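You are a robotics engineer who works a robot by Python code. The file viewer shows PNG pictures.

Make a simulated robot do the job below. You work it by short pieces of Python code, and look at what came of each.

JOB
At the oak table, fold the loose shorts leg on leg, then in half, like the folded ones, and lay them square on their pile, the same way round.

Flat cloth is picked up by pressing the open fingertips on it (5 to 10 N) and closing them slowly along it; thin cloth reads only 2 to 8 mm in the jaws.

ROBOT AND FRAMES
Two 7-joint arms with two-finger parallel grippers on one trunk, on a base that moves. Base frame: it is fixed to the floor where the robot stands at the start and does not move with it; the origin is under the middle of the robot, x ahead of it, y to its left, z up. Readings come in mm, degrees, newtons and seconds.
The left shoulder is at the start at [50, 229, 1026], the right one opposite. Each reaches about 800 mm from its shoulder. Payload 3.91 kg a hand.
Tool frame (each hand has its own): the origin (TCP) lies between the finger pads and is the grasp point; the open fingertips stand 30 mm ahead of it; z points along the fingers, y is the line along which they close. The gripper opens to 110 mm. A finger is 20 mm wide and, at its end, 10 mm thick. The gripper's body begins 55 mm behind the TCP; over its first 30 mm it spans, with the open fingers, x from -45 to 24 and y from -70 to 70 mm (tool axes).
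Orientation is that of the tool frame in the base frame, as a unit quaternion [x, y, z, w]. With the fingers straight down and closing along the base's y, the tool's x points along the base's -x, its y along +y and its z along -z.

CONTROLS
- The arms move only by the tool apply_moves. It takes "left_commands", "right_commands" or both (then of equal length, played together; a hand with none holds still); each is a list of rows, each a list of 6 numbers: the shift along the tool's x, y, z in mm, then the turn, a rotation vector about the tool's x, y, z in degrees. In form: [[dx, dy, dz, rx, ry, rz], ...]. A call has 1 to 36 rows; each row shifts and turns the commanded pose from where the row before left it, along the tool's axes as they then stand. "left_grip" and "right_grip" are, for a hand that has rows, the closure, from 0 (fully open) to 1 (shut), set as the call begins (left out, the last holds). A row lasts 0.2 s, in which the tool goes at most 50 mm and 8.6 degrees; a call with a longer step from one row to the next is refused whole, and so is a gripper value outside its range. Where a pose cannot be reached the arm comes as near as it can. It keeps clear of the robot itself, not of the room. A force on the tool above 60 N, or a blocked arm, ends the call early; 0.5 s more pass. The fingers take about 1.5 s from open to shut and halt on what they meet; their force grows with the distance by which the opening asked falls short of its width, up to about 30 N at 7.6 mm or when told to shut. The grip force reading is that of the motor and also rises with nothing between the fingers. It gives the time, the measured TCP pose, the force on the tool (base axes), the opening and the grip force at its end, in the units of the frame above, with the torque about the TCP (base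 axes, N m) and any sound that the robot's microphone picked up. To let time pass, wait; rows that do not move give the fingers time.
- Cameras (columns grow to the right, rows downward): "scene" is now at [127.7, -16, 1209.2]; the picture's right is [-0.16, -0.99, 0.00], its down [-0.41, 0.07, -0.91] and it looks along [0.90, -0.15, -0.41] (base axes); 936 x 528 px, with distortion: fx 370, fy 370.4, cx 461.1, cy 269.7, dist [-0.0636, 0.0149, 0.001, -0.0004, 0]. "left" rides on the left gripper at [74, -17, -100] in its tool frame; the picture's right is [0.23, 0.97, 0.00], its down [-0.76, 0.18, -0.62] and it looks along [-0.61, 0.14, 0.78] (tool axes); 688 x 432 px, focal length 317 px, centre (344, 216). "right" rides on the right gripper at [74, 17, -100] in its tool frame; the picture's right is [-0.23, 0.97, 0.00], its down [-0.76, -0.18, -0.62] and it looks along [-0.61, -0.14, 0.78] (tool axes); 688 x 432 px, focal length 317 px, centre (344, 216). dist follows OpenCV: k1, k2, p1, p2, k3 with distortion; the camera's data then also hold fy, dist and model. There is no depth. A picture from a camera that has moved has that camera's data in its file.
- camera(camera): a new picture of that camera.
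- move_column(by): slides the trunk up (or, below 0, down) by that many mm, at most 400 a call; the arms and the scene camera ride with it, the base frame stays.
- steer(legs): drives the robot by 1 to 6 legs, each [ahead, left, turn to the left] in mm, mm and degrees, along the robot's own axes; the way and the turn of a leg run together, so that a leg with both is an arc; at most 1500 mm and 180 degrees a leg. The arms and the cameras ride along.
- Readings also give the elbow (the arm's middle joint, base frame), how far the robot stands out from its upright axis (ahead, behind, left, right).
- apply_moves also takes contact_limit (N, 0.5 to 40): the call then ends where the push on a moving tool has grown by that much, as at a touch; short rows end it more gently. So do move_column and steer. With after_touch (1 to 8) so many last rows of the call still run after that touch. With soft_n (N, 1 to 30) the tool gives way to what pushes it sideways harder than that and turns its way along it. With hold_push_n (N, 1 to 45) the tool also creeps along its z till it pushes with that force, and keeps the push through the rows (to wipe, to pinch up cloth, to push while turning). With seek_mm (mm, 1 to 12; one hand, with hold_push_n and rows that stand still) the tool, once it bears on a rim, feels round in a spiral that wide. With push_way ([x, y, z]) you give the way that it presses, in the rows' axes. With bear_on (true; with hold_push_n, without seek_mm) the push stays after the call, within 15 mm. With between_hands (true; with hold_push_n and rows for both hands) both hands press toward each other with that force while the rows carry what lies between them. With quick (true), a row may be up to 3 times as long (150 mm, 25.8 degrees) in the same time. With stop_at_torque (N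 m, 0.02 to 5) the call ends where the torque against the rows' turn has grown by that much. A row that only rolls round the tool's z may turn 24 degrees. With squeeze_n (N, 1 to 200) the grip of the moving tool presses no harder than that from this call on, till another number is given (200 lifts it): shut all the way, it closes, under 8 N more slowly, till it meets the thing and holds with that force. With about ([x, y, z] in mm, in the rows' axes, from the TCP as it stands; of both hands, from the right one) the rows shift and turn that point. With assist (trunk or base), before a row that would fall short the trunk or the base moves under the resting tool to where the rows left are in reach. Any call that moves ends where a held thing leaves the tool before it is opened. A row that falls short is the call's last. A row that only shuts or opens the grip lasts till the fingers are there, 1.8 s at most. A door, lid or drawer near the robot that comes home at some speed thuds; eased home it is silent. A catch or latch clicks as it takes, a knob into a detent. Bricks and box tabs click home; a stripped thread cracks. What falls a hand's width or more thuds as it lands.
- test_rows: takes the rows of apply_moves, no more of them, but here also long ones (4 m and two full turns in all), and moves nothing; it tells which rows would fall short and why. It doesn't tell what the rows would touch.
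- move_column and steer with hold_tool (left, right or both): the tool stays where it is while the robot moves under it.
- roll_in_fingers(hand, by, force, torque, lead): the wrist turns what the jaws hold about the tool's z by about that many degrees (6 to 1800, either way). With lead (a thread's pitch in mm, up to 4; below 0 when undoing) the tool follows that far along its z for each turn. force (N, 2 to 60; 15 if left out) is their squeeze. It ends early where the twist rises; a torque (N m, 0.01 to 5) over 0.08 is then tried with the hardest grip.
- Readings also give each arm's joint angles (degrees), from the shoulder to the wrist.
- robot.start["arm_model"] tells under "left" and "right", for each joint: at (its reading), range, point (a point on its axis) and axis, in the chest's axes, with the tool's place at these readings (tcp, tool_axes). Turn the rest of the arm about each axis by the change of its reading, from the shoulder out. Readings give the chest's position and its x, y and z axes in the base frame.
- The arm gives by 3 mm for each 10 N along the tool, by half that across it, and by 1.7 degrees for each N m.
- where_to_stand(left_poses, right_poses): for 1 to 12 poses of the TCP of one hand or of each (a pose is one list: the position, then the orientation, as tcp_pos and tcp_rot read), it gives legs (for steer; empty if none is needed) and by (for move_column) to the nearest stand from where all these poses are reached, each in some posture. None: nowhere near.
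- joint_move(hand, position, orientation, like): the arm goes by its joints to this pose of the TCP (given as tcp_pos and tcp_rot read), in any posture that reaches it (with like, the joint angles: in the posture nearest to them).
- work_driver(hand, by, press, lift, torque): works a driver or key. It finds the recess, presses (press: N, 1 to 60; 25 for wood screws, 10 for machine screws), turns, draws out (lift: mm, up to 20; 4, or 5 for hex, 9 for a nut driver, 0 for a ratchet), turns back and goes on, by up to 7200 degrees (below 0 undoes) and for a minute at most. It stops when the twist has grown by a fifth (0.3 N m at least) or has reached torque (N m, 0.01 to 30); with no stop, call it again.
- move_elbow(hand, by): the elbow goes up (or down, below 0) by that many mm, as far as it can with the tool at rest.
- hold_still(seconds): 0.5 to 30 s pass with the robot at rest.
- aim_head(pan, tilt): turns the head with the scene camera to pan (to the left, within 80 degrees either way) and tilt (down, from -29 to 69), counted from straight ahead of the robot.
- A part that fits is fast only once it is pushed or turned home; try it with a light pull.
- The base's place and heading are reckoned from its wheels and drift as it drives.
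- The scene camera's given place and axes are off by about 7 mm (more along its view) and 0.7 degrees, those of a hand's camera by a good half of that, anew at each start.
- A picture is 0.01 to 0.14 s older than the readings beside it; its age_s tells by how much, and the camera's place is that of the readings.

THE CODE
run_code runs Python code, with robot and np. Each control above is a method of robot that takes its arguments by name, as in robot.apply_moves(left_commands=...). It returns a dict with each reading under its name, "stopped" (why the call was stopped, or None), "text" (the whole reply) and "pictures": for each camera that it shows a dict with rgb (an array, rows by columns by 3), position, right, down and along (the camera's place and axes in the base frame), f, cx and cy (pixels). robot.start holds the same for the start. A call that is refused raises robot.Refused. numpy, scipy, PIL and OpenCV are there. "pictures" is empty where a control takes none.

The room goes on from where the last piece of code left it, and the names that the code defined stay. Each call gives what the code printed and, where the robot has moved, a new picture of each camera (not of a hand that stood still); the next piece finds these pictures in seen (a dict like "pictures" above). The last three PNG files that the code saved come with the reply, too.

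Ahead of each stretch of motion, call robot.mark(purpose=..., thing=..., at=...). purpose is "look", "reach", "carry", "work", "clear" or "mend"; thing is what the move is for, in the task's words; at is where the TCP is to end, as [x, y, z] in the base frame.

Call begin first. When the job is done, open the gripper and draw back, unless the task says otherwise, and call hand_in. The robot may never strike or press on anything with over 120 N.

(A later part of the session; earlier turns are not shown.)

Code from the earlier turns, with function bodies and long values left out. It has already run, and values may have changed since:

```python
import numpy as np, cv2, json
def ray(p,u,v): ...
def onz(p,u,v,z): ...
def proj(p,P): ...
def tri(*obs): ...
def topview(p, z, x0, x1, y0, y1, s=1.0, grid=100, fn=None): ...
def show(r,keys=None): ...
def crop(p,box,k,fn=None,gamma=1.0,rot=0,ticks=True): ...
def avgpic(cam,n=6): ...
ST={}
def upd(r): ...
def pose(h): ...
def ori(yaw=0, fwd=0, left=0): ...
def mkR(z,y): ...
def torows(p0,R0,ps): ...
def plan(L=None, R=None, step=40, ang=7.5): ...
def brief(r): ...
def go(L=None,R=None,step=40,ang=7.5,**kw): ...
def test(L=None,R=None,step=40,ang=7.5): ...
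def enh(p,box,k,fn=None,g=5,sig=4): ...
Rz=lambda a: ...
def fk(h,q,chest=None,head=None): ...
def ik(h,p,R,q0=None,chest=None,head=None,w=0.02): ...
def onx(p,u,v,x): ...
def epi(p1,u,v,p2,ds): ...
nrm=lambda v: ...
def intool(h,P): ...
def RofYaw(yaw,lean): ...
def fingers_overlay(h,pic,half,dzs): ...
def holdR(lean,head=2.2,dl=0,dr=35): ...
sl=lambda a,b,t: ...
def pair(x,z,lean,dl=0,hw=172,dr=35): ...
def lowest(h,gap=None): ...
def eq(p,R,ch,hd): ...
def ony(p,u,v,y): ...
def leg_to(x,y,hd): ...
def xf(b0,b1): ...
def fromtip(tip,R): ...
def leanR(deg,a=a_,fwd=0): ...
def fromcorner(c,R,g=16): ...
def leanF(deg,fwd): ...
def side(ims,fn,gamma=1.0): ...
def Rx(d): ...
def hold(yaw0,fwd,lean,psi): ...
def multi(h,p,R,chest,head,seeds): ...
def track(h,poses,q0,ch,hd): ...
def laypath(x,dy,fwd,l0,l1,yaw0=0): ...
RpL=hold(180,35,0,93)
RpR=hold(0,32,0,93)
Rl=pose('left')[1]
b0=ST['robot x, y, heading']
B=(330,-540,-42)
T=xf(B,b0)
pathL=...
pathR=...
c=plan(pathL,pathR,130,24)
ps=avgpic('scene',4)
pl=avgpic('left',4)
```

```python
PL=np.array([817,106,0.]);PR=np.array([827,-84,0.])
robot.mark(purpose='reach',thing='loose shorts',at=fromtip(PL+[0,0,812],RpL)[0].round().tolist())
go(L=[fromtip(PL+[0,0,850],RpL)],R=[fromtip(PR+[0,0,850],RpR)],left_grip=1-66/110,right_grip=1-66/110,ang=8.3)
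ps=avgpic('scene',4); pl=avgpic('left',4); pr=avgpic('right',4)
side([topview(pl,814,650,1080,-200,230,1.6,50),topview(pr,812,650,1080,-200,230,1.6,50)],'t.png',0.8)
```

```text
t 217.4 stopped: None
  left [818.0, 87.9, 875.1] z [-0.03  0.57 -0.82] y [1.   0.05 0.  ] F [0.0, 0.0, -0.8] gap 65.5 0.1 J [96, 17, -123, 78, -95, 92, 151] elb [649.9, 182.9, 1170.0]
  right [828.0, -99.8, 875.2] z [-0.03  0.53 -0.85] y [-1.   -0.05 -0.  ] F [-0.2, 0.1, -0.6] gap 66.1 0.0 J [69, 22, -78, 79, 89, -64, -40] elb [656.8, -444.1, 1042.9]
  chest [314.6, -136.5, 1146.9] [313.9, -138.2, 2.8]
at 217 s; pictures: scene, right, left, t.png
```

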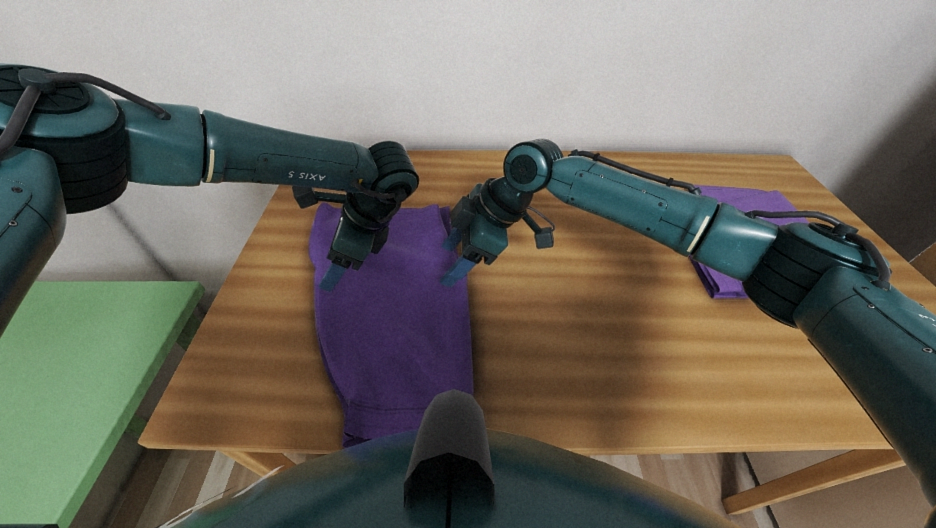

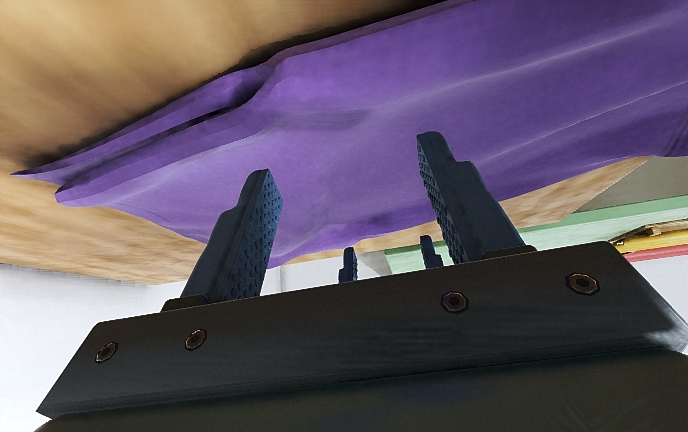

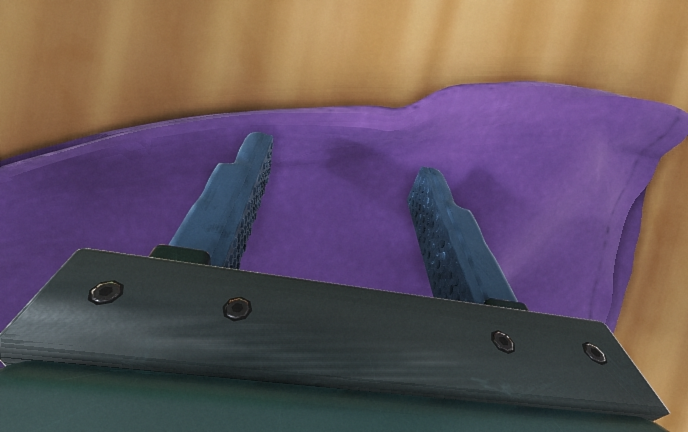

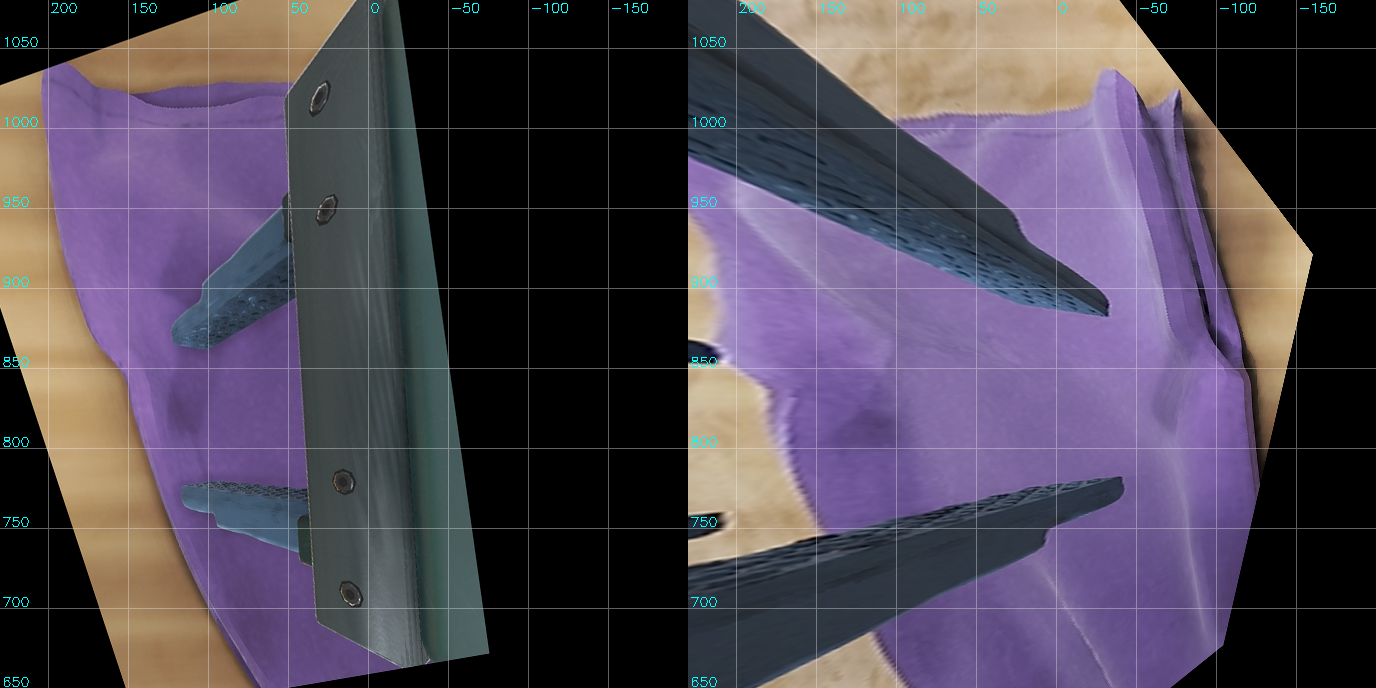

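```python
PL=np.array([817,108,0.]);PR=np.array([826,-74,0.])
go(L=[fromtip(PL+[0,0,828],RpL)],R=[fromtip(PR+[0,0,824],RpR)],step=14)
go(L=[fromtip(PL+[0,0,808],RpL)],R=[fromtip(PR+[0,0,804],RpR)],step=3,contact_limit=4)
print(lowest('left'),lowest('right'))
```

```text
t 218.3 stopped: None
  left [817.8, 91.7, 852.5] z [-0.03  0.57 -0.82] y [1.   0.05 0.  ] F [-0.1, 0.0, -0.3] gap 65.5 0.0 J [94, 16, -124, 77, -96, 90, 151] elb [652.0, 181.0, 1157.1]
  right [826.8, -89.5, 849.2] z [-0.02  0.53 -0.85] y [-1.   -0.05 -0.  ] F [-0.1, 0.5, -0.4] gap 66.1 0.0 J [66, 19, -78, 76, 88, -62, -41] elb [654.9, -433.1, 1030.0]
  chest [314.7, -136.5, 1146.9] [313.9, -138.3, 2.8]
t 220.2 stopped: stopped in row 7 (left hand): the force on the tool changed by as much as was asked; the commanded pose now lies on the row's line, as far along as the tool got
  left [817.9, 91.5, 838.3] z [-0.03  0.58 -0.82] y [1.   0.05 0.  ] F [0.3, 0.5, 1.6] gap 65.5 0.0 J [92, 15, -124, 75, -97, 89, 152] elb [653.0, 176.0, 1146.9]
  right [826.6, -89.2, 834.7] z [-0.03  0.53 -0.85] y [-1.   -0.05  0.  ] F [0.3, 0.5, 0.6] gap 66.1 0.1 J [66, 19, -80, 74, 88, -61, -42] elb [654.0, -430.0, 1027.0]
  chest [314.5, -136.4, 1147.9] [313.9, -138.3, 2.8]
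807.9869542355073 803.7591918275776
at 220 s; pictures: scene, right, left
```

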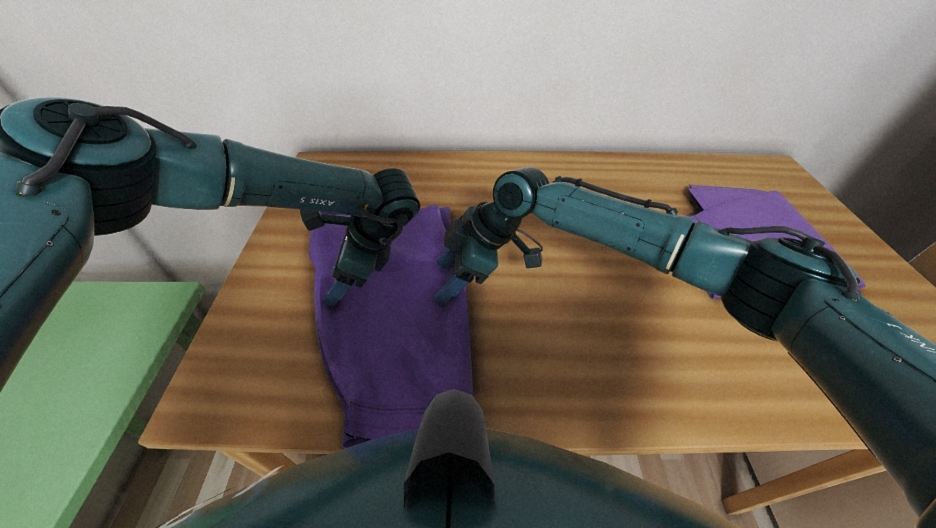

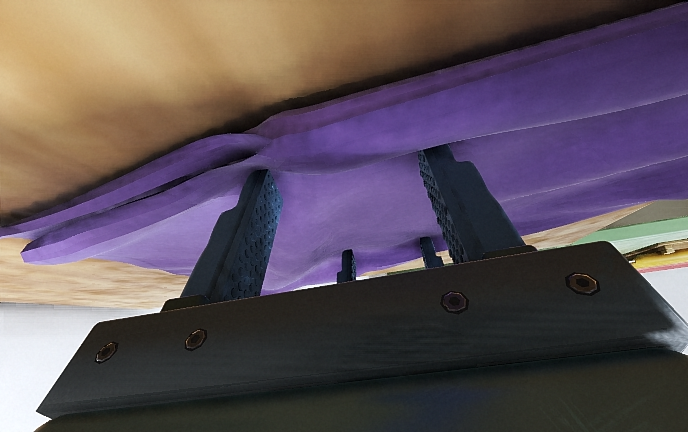

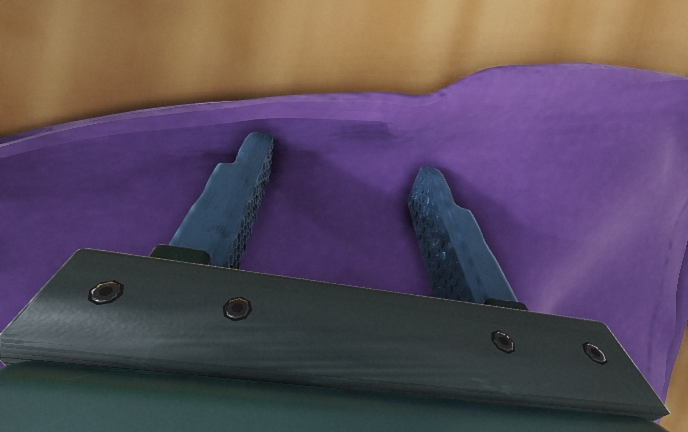

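```python
robot.mark(purpose='work',thing='loose shorts',at=pose('left')[0].round().tolist())
Z6=[[0]*6]
r=upd(robot.apply_moves(left_commands=Z6*4,right_commands=Z6*4,hold_push_n=6));brief(r)
print(lowest('left'),lowest('right'))
if min(r['left_wrist_force'][2],r['right_wrist_force'][2])>3.5:
    r=upd(robot.apply_moves(left_commands=Z6*8,right_commands=Z6*8,hold_push_n=6,left_grip=1,right_grip=1));brief(r)
    print(lowest('left'),lowest('right'))
```

```text
t 221.2 stopped: None
  left [817.9, 91.8, 837.5] z [-0.03  0.58 -0.82] y [1.   0.05 0.01] F [-0.1, -1.0, 6.3] gap 65.5 0.0 J [92, 15, -124, 75, -97, 89, 152] elb [653.1, 176.0, 1146.0]
  right [826.7, -87.8, 833.1] z [-0.03  0.53 -0.85] y [-1.   -0.05  0.01] F [0.1, -1.4, 4.7] gap 66.1 0.0 J [65, 18, -80, 73, 88, -61, -42] elb [654.0, -426.9, 1025.9]
  chest [313.8, -137.2, 1147.8] [313.9, -138.3, 2.8]
807.034554180399 802.1326376398345
t 224.9 stopped: None
  left [816.8, 92.6, 837.2] z [-0.03  0.58 -0.82] y [1.   0.05 0.  ] F [-2.7, -0.8, 8.4] gap 4.5 29.8 J [92, 16, -124, 75, -97, 89, 152] elb [652.9, 177.0, 1146.0]
  right [825.9, -85.5, 833.3] z [-0.03  0.54 -0.84] y [-1.   -0.05  0.  ] F [-1.5, 1.1, 6.6] gap 10.5 30.1 J [65, 18, -79, 73, 89, -60, -43] elb [653.9, -427.0, 1024.1]
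  chest [313.3, -137.1, 1147.8] [313.9, -138.3, 2.8]
806.8735422154028 802.5845866572736
at 225 s; pictures: scene, right, left
```

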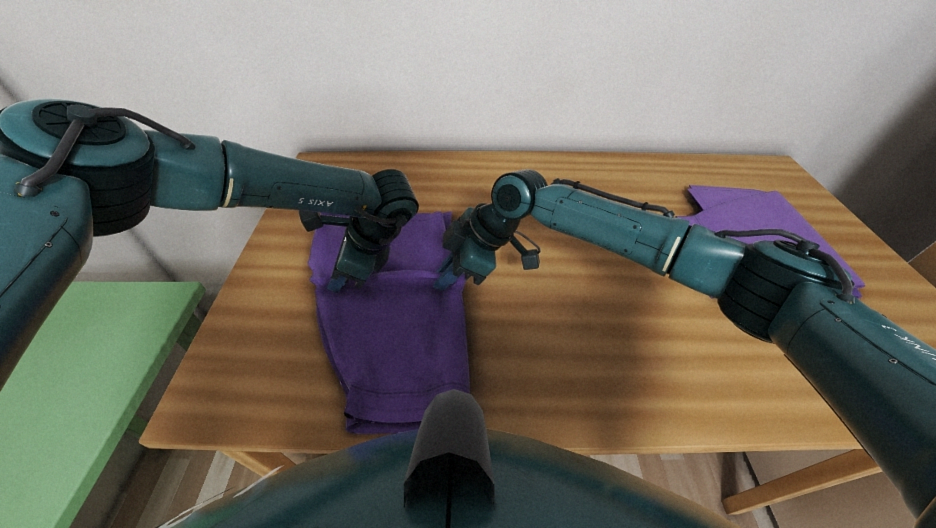

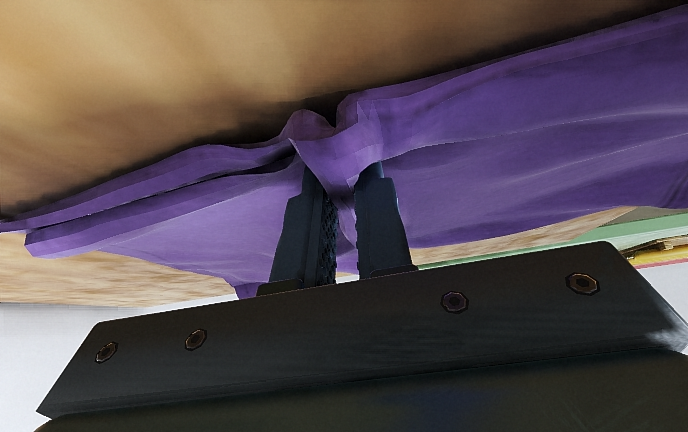

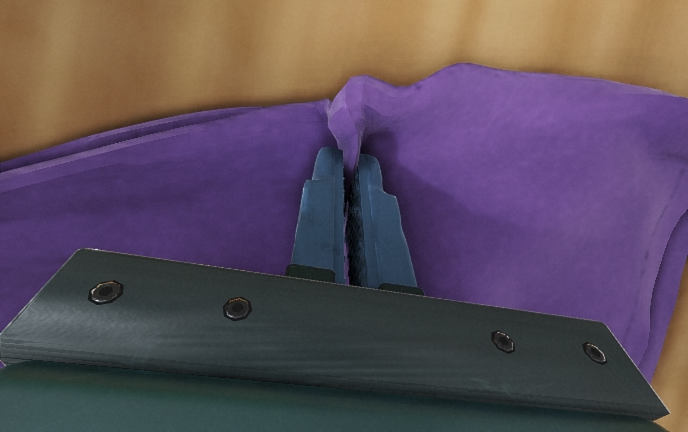

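```python
ps=avgpic('scene',4); pl=avgpic('left',6); pr=avgpic('right',4)
crop(pl,(220,40,500,220),4.5,'a.png',0.7)
crop(ps,(280,190,500,450),4,'b.png',0.7)
crop(pr,(220,70,460,260),4.5,'c.png',0.6);
```

```text
at 225 s; pictures: a.png, b.png, c.png
```

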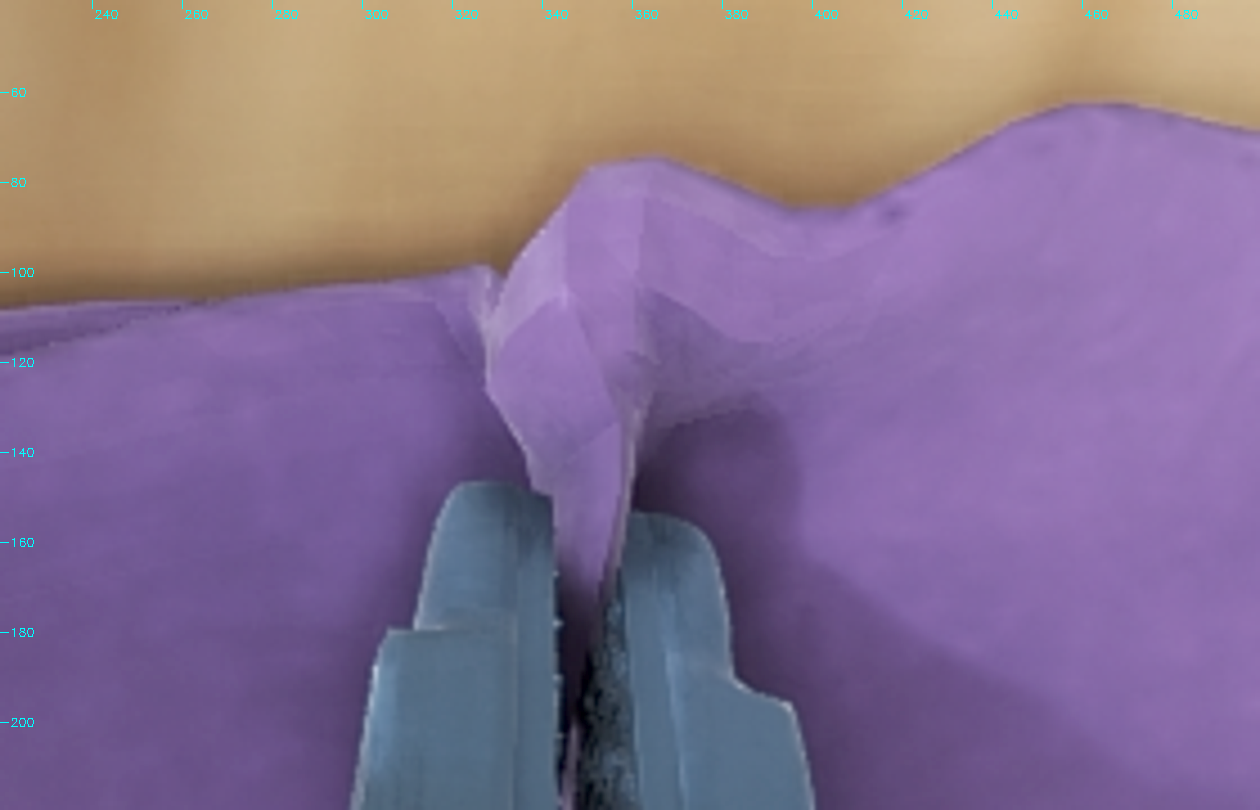

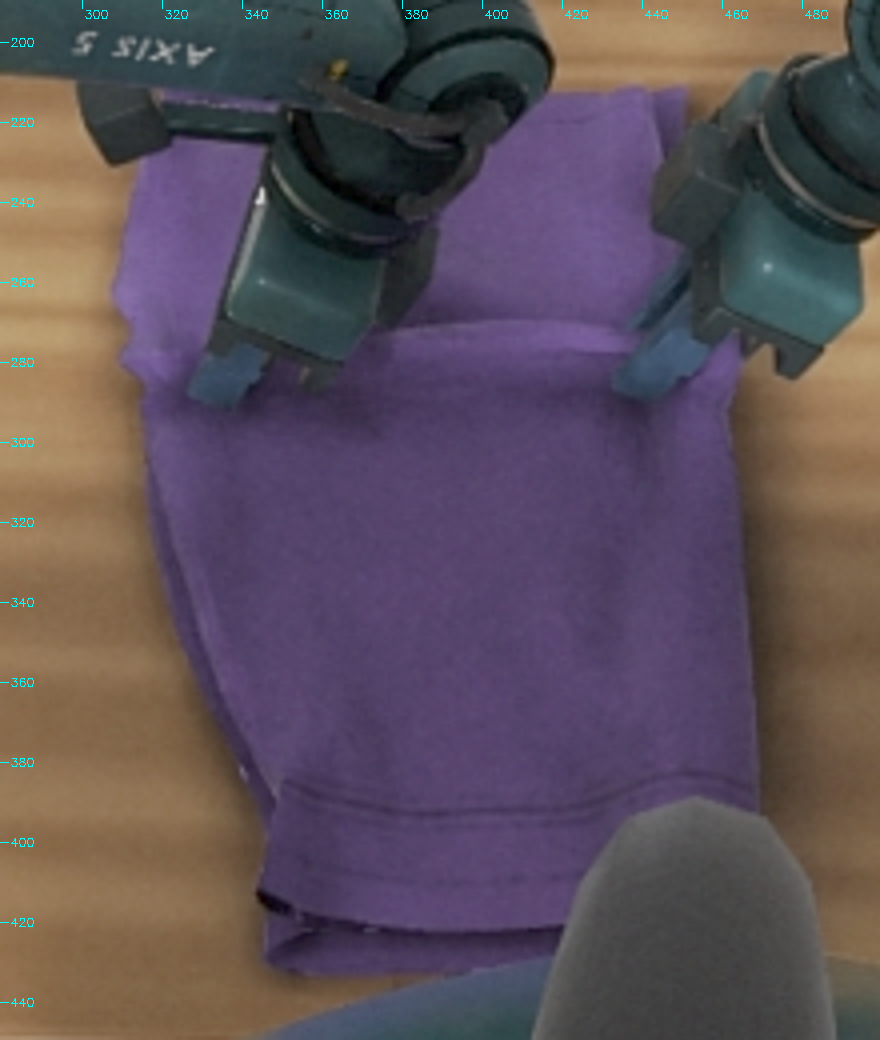

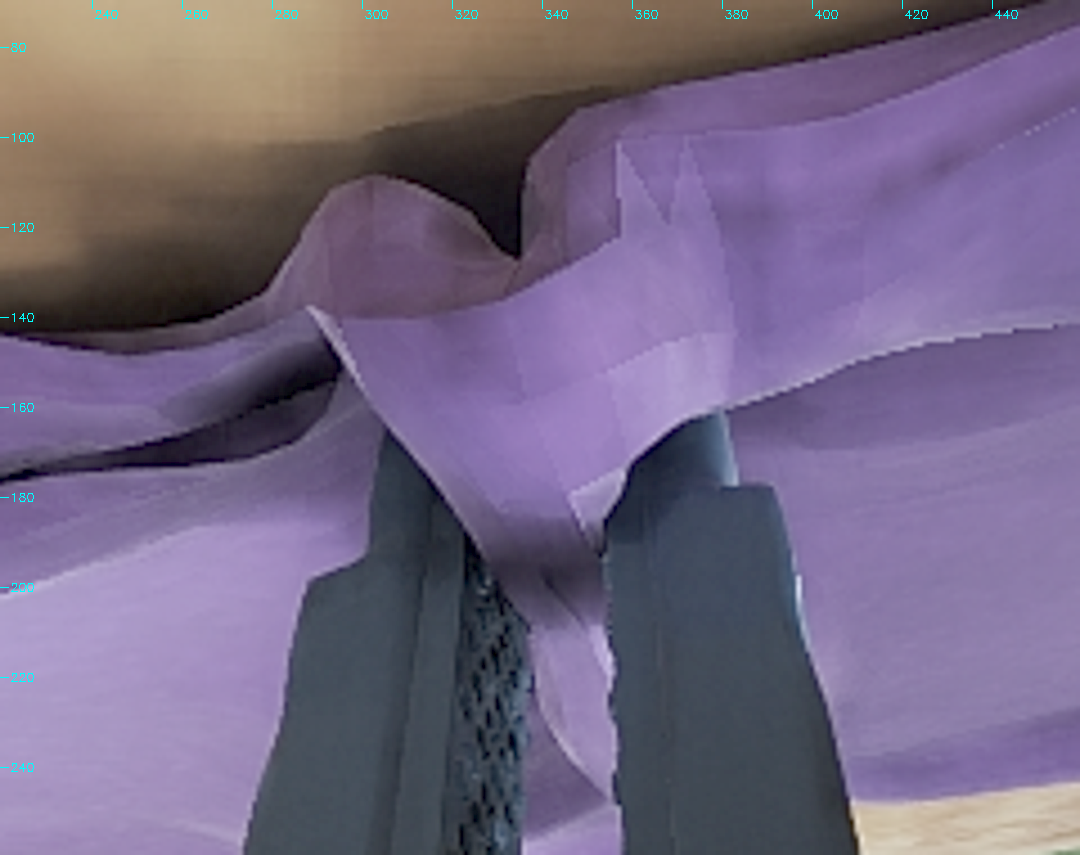

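```python
side([topview(pl,812,650,1080,-20,230,2.2,50),topview(ps,812,540,1080,-160,230,1.75,50)],'t.png',0.8)
```

```text
at 225 s; pictures: t.png
```

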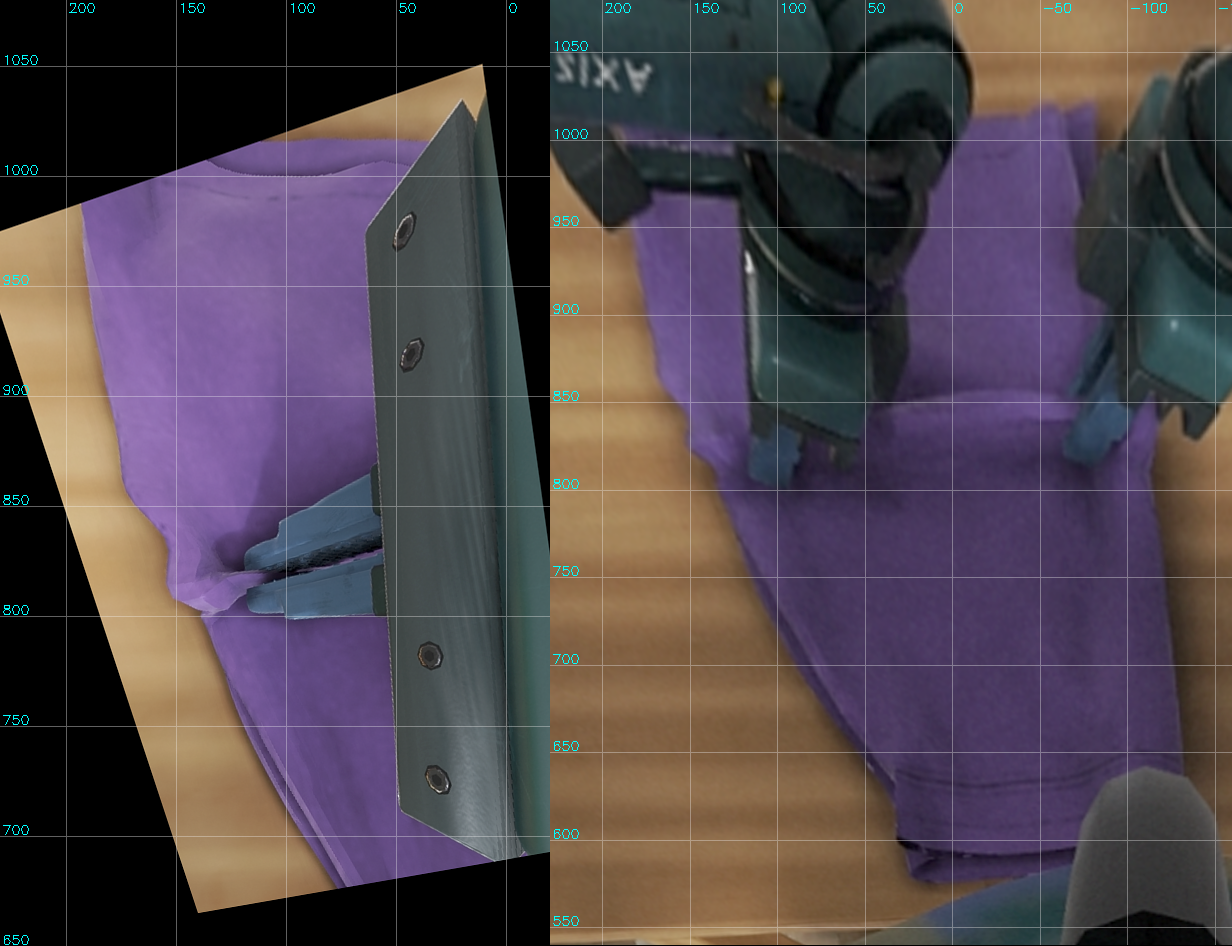

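```python
pL0,_=pose('left');pR0,_=pose('right')
robot.mark(purpose='work',thing='loose shorts',at=(pL0+[0,0,300]).round().tolist())
go(L=[(pL0+[0,0,50],RpL)],R=[(pR0+[0,0,50],RpR)],step=12)
ps=avgpic('scene',4); pl=avgpic('left',6); pr=avgpic('right',4)
crop(pl,(120,0,620,260),2.5,'a.png',0.7)
crop(ps,(270,170,500,440),4,'b.png',0.7)
crop(pr,(100,0,560,280),2.5,'c.png',0.6);
```

```text
t 226.3 stopped: None
  left [817.9, 93.7, 884.3] z [-0.04  0.57 -0.82] y [ 1.    0.05 -0.01] F [-0.4, -0.9, -0.8] gap 4.5 30.1 J [97, 18, -122, 79, -95, 93, 150] elb [648.1, 187.9, 1174.1]
  right [826.7, -85.4, 878.7] z [-0.03  0.52 -0.85] y [-1.   -0.05 -0.  ] F [-0.5, 1.2, -1.4] gap 10.1 30.1 J [69, 19, -78, 78, 88, -65, -38] elb [661.0, -432.1, 1044.9]
  chest [314.7, -136.5, 1147.7] [313.9, -138.3, 2.8]
at 226 s; pictures: scene, right, left, a.png, b.png, c.png
```

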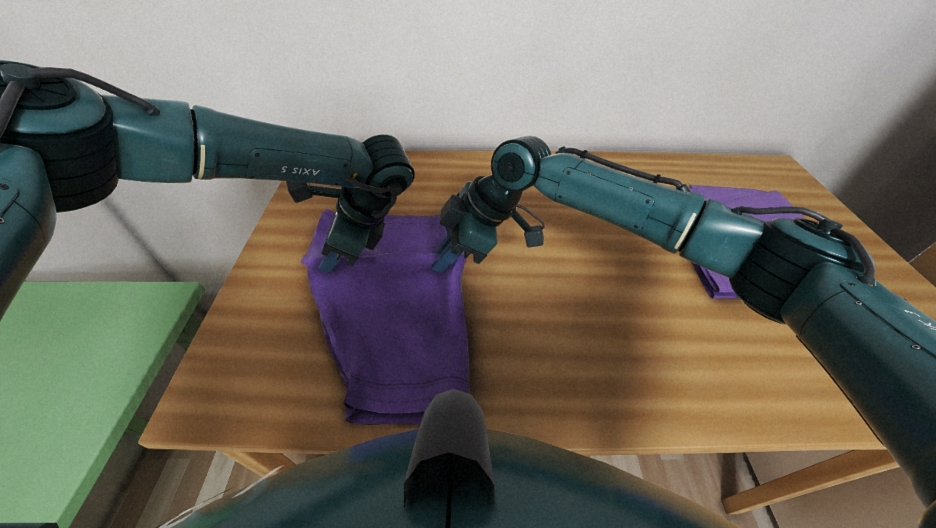

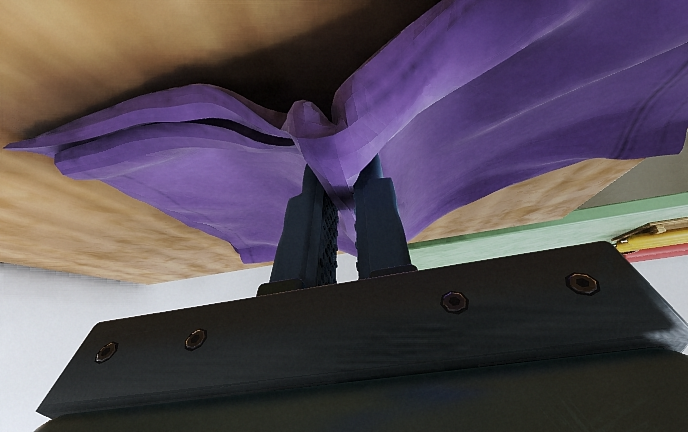

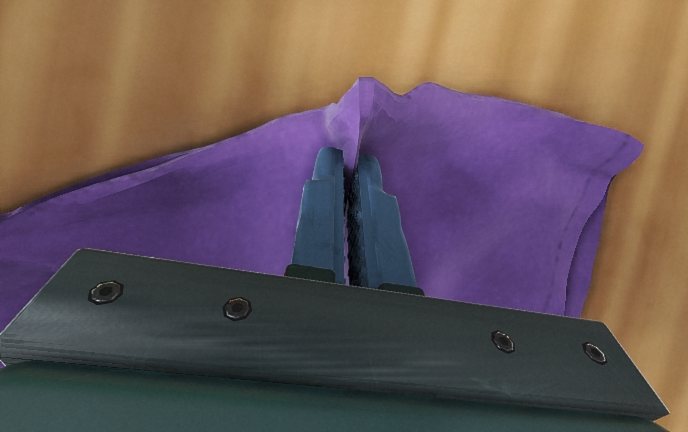

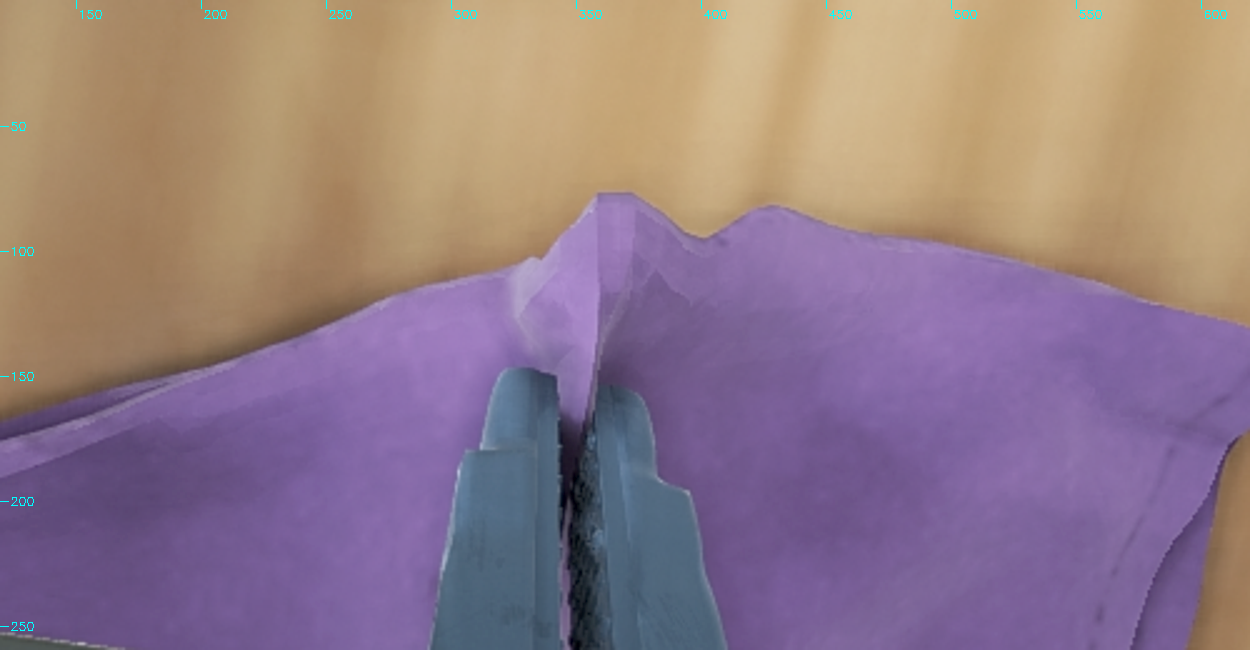

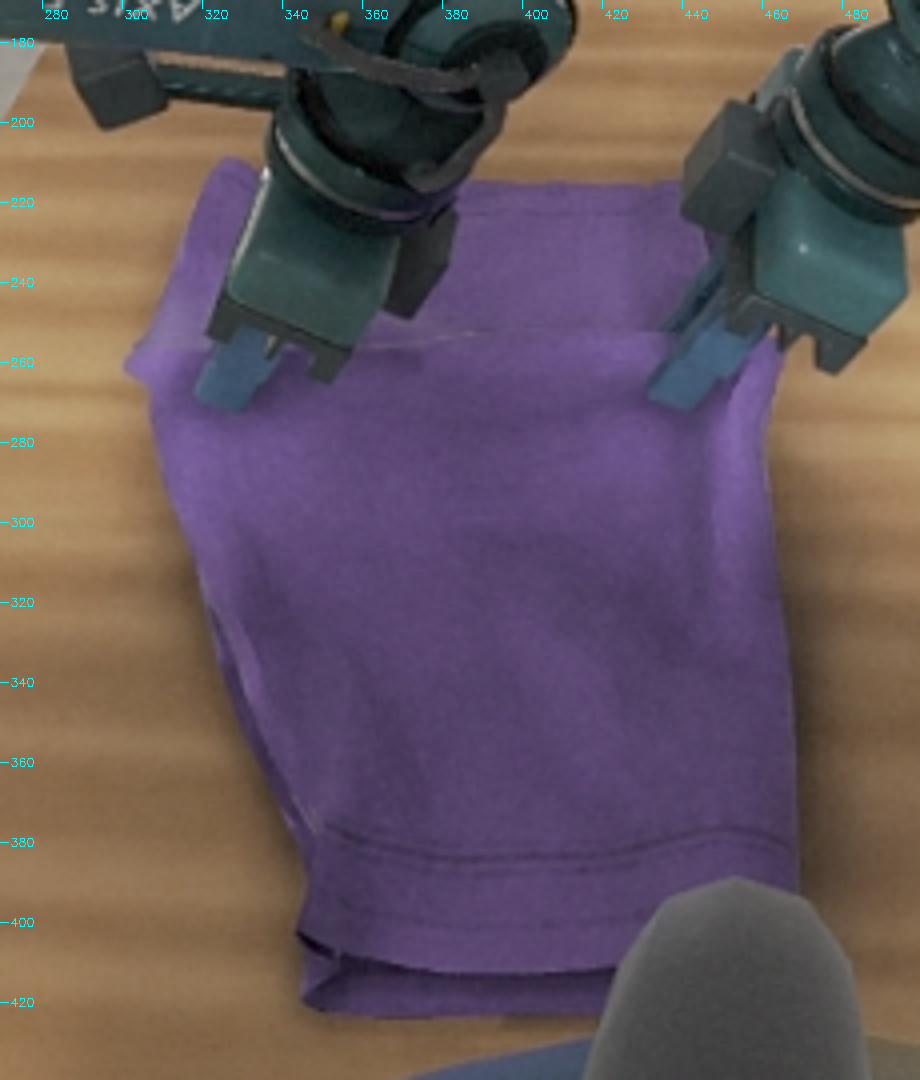

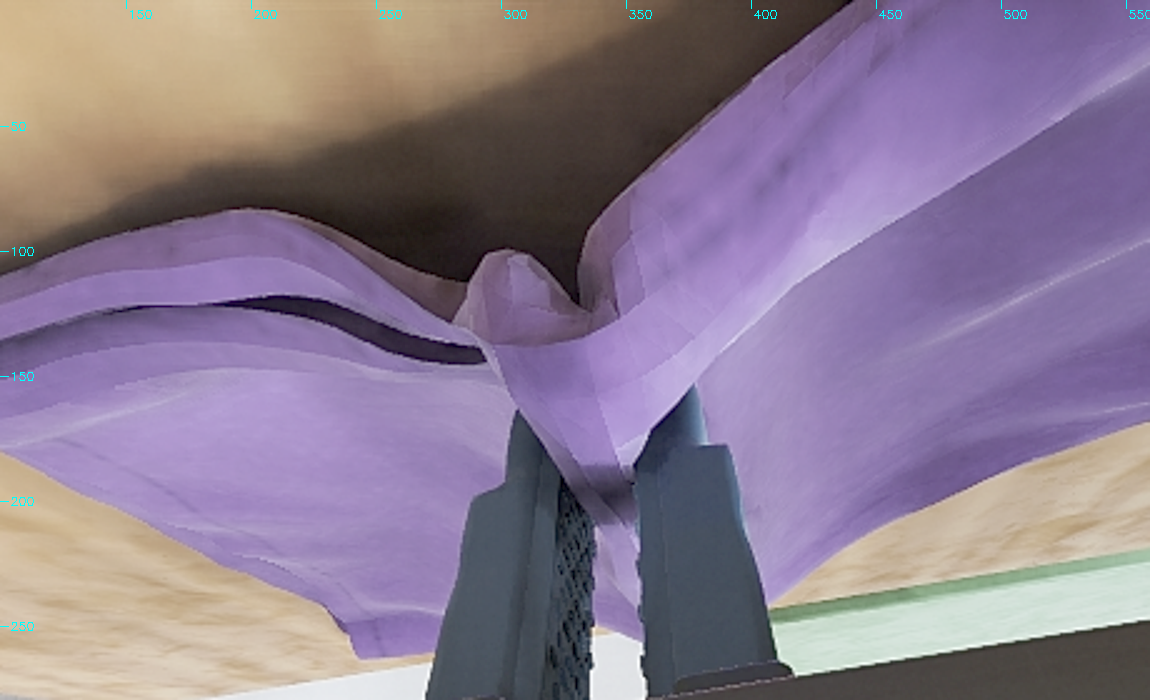

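```python
robot.mark(purpose='mend',thing='loose shorts',at=fromtip(PL+[0,0,812],RpL)[0].round().tolist())
go(L=[fromtip(PL+[0,0,856],RpL),fromtip(PL+[0,0,852],RpL),fromtip(PL+[0,0,848],RpL),fromtip(PL+[0,0,824],RpL)],step=[6,6,6,8],left_grip=1-58/110)
go(L=[fromtip(PL+[0,0,808],RpL)],step=3,contact_limit=5)
pl=avgpic('left',4);pr=avgpic('right',4);ps=avgpic('scene',4)
crop(pl,(120,0,620,260),2.5,'a.png',0.7)
crop(ps,(270,170,500,440),4,'b.png',0.7);print(lowest('left'))
```

```text
t 228.0 stopped: None
  left [817.9, 91.2, 848.0] z [-0.03  0.57 -0.82] y [1.   0.05 0.  ] F [-0.3, -0.5, -0.4] gap 58.1 0.1 J [93, 16, -123, 76, -97, 90, 152] elb [652.0, 179.9, 1151.9]
  right [826.7, -85.2, 878.3] z [-0.03  0.52 -0.85] y [-1.   -0.06 -0.  ] F [-0.3, 1.1, -1.5] gap 10.1 29.2 J [69, 19, -78, 78, 88, -65, -38] elb [661.0, -432.1, 1044.9]
  chest [314.8, -136.4, 1147.7] [313.9, -138.3, 2.8]
t 229.8 stopped: stopped in row 6 (left hand): the force on the tool changed by as much as was asked; the commanded pose now lies on the row's line, as far along as the tool got
  left [818.2, 90.7, 838.1] z [-0.03  0.58 -0.81] y [1.   0.05 0.  ] F [-0.3, 0.2, 2.3] gap 58.1 0.0 J [92, 15, -123, 75, -98, 89, 152] elb [652.8, 176.0, 1145.0]
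  right [826.4, -85.1, 878.3] z [-0.03  0.52 -0.85] y [-1.   -0.06 -0.  ] F [-0.3, 1.0, -1.6] gap 10.1 28.7 J [69, 19, -78, 78, 88, -65, -38] elb [661.0, -432.1, 1044.9]
  chest [314.5, -136.5, 1147.7] [313.9, -138.3, 2.8]
807.7377043045666
at 230 s; pictures: scene, left, a.png, b.png
```

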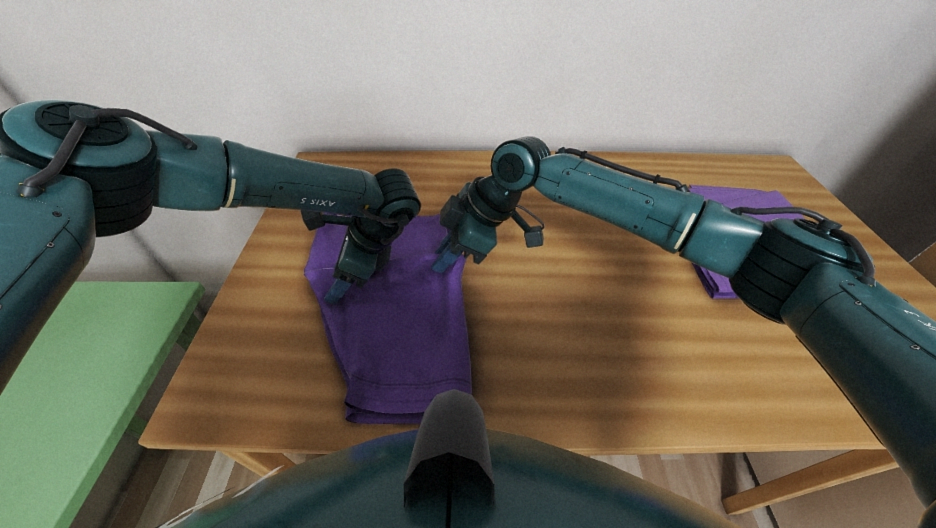

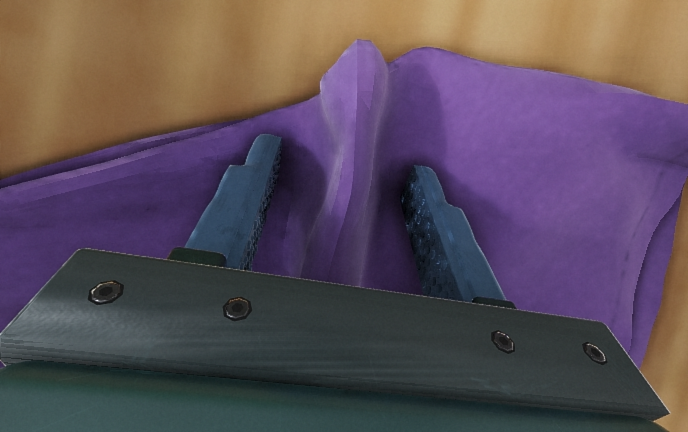

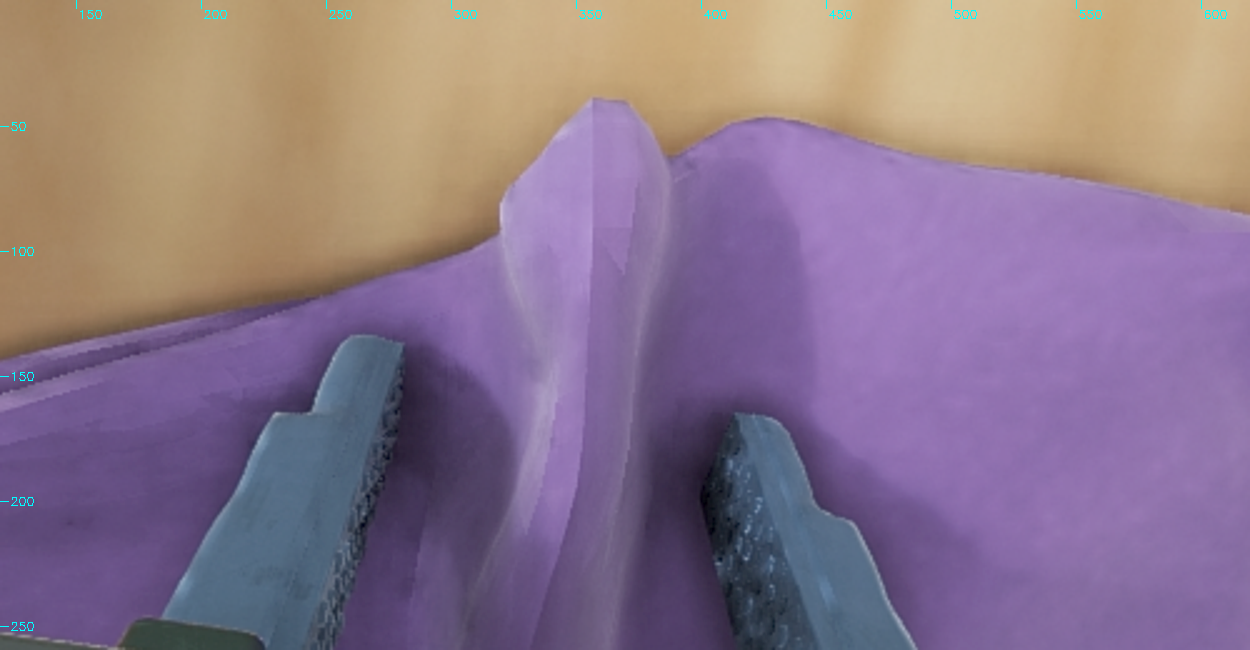

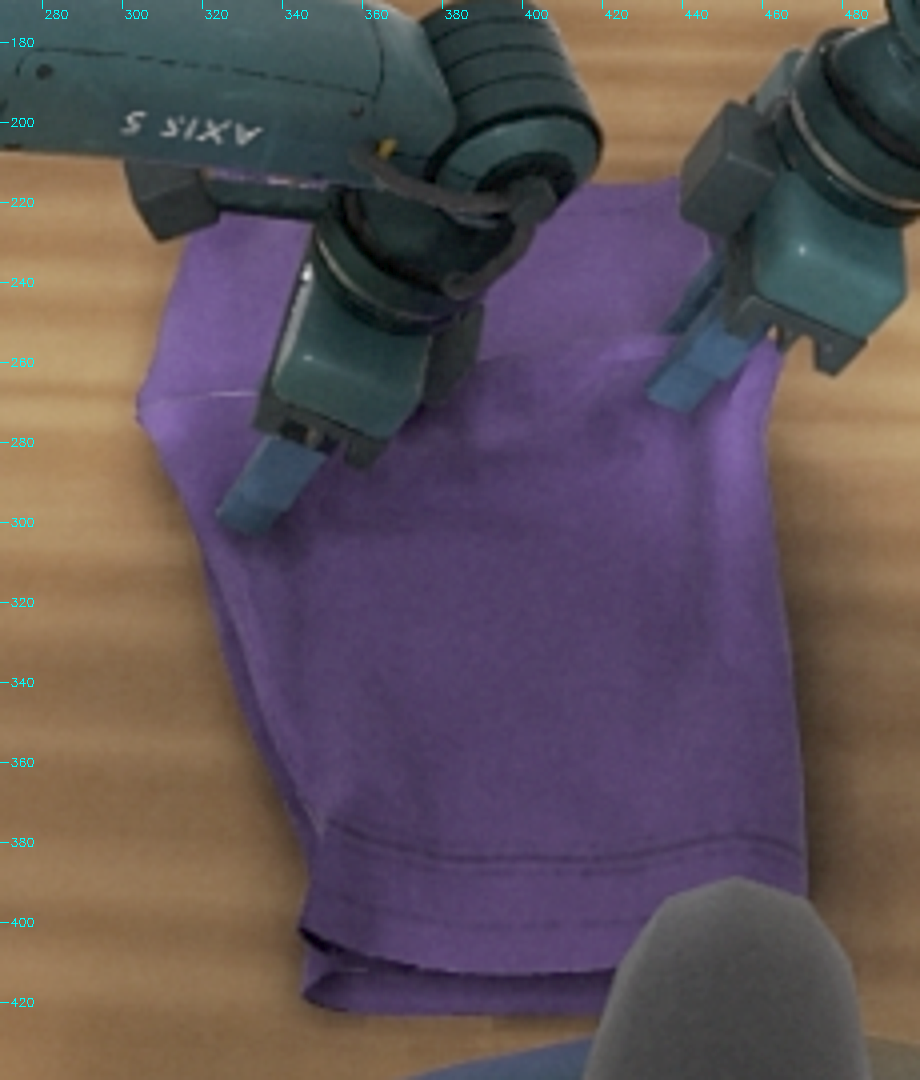

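```python
r=upd(robot.apply_moves(left_commands=Z6*3,hold_push_n=7))
r=upd(robot.apply_moves(left_commands=Z6*7,hold_push_n=7,left_grip=1));brief(r)
pl=avgpic('left',4);ps=avgpic('scene',4)
crop(pl,(120,0,620,260),2.5,'a.png',0.7)
crop(ps,(270,170,500,440),4,'b.png',0.7);print(lowest('left'))
```

```text
t 233.4 stopped: None
  left [818.9, 92.1, 837.8] z [-0.03  0.58 -0.81] y [1.   0.05 0.  ] F [0.6, -1.0, 8.1] gap 8.8 17.9 J [92, 16, -123, 75, -98, 89, 152] elb [653.1, 177.0, 1144.9]
  right [826.3, -85.4, 878.6] z [-0.03  0.52 -0.85] y [-1.   -0.05 -0.  ] F [-0.1, 1.0, -1.4] gap 10.1 29.2 J [69, 19, -78, 78, 88, -65, -38] elb [661.0, -432.1, 1044.9]
  chest [314.2, -136.7, 1147.7] [313.9, -138.3, 2.8]
807.524090820974
at 233 s; pictures: scene, left, a.png, b.png
```

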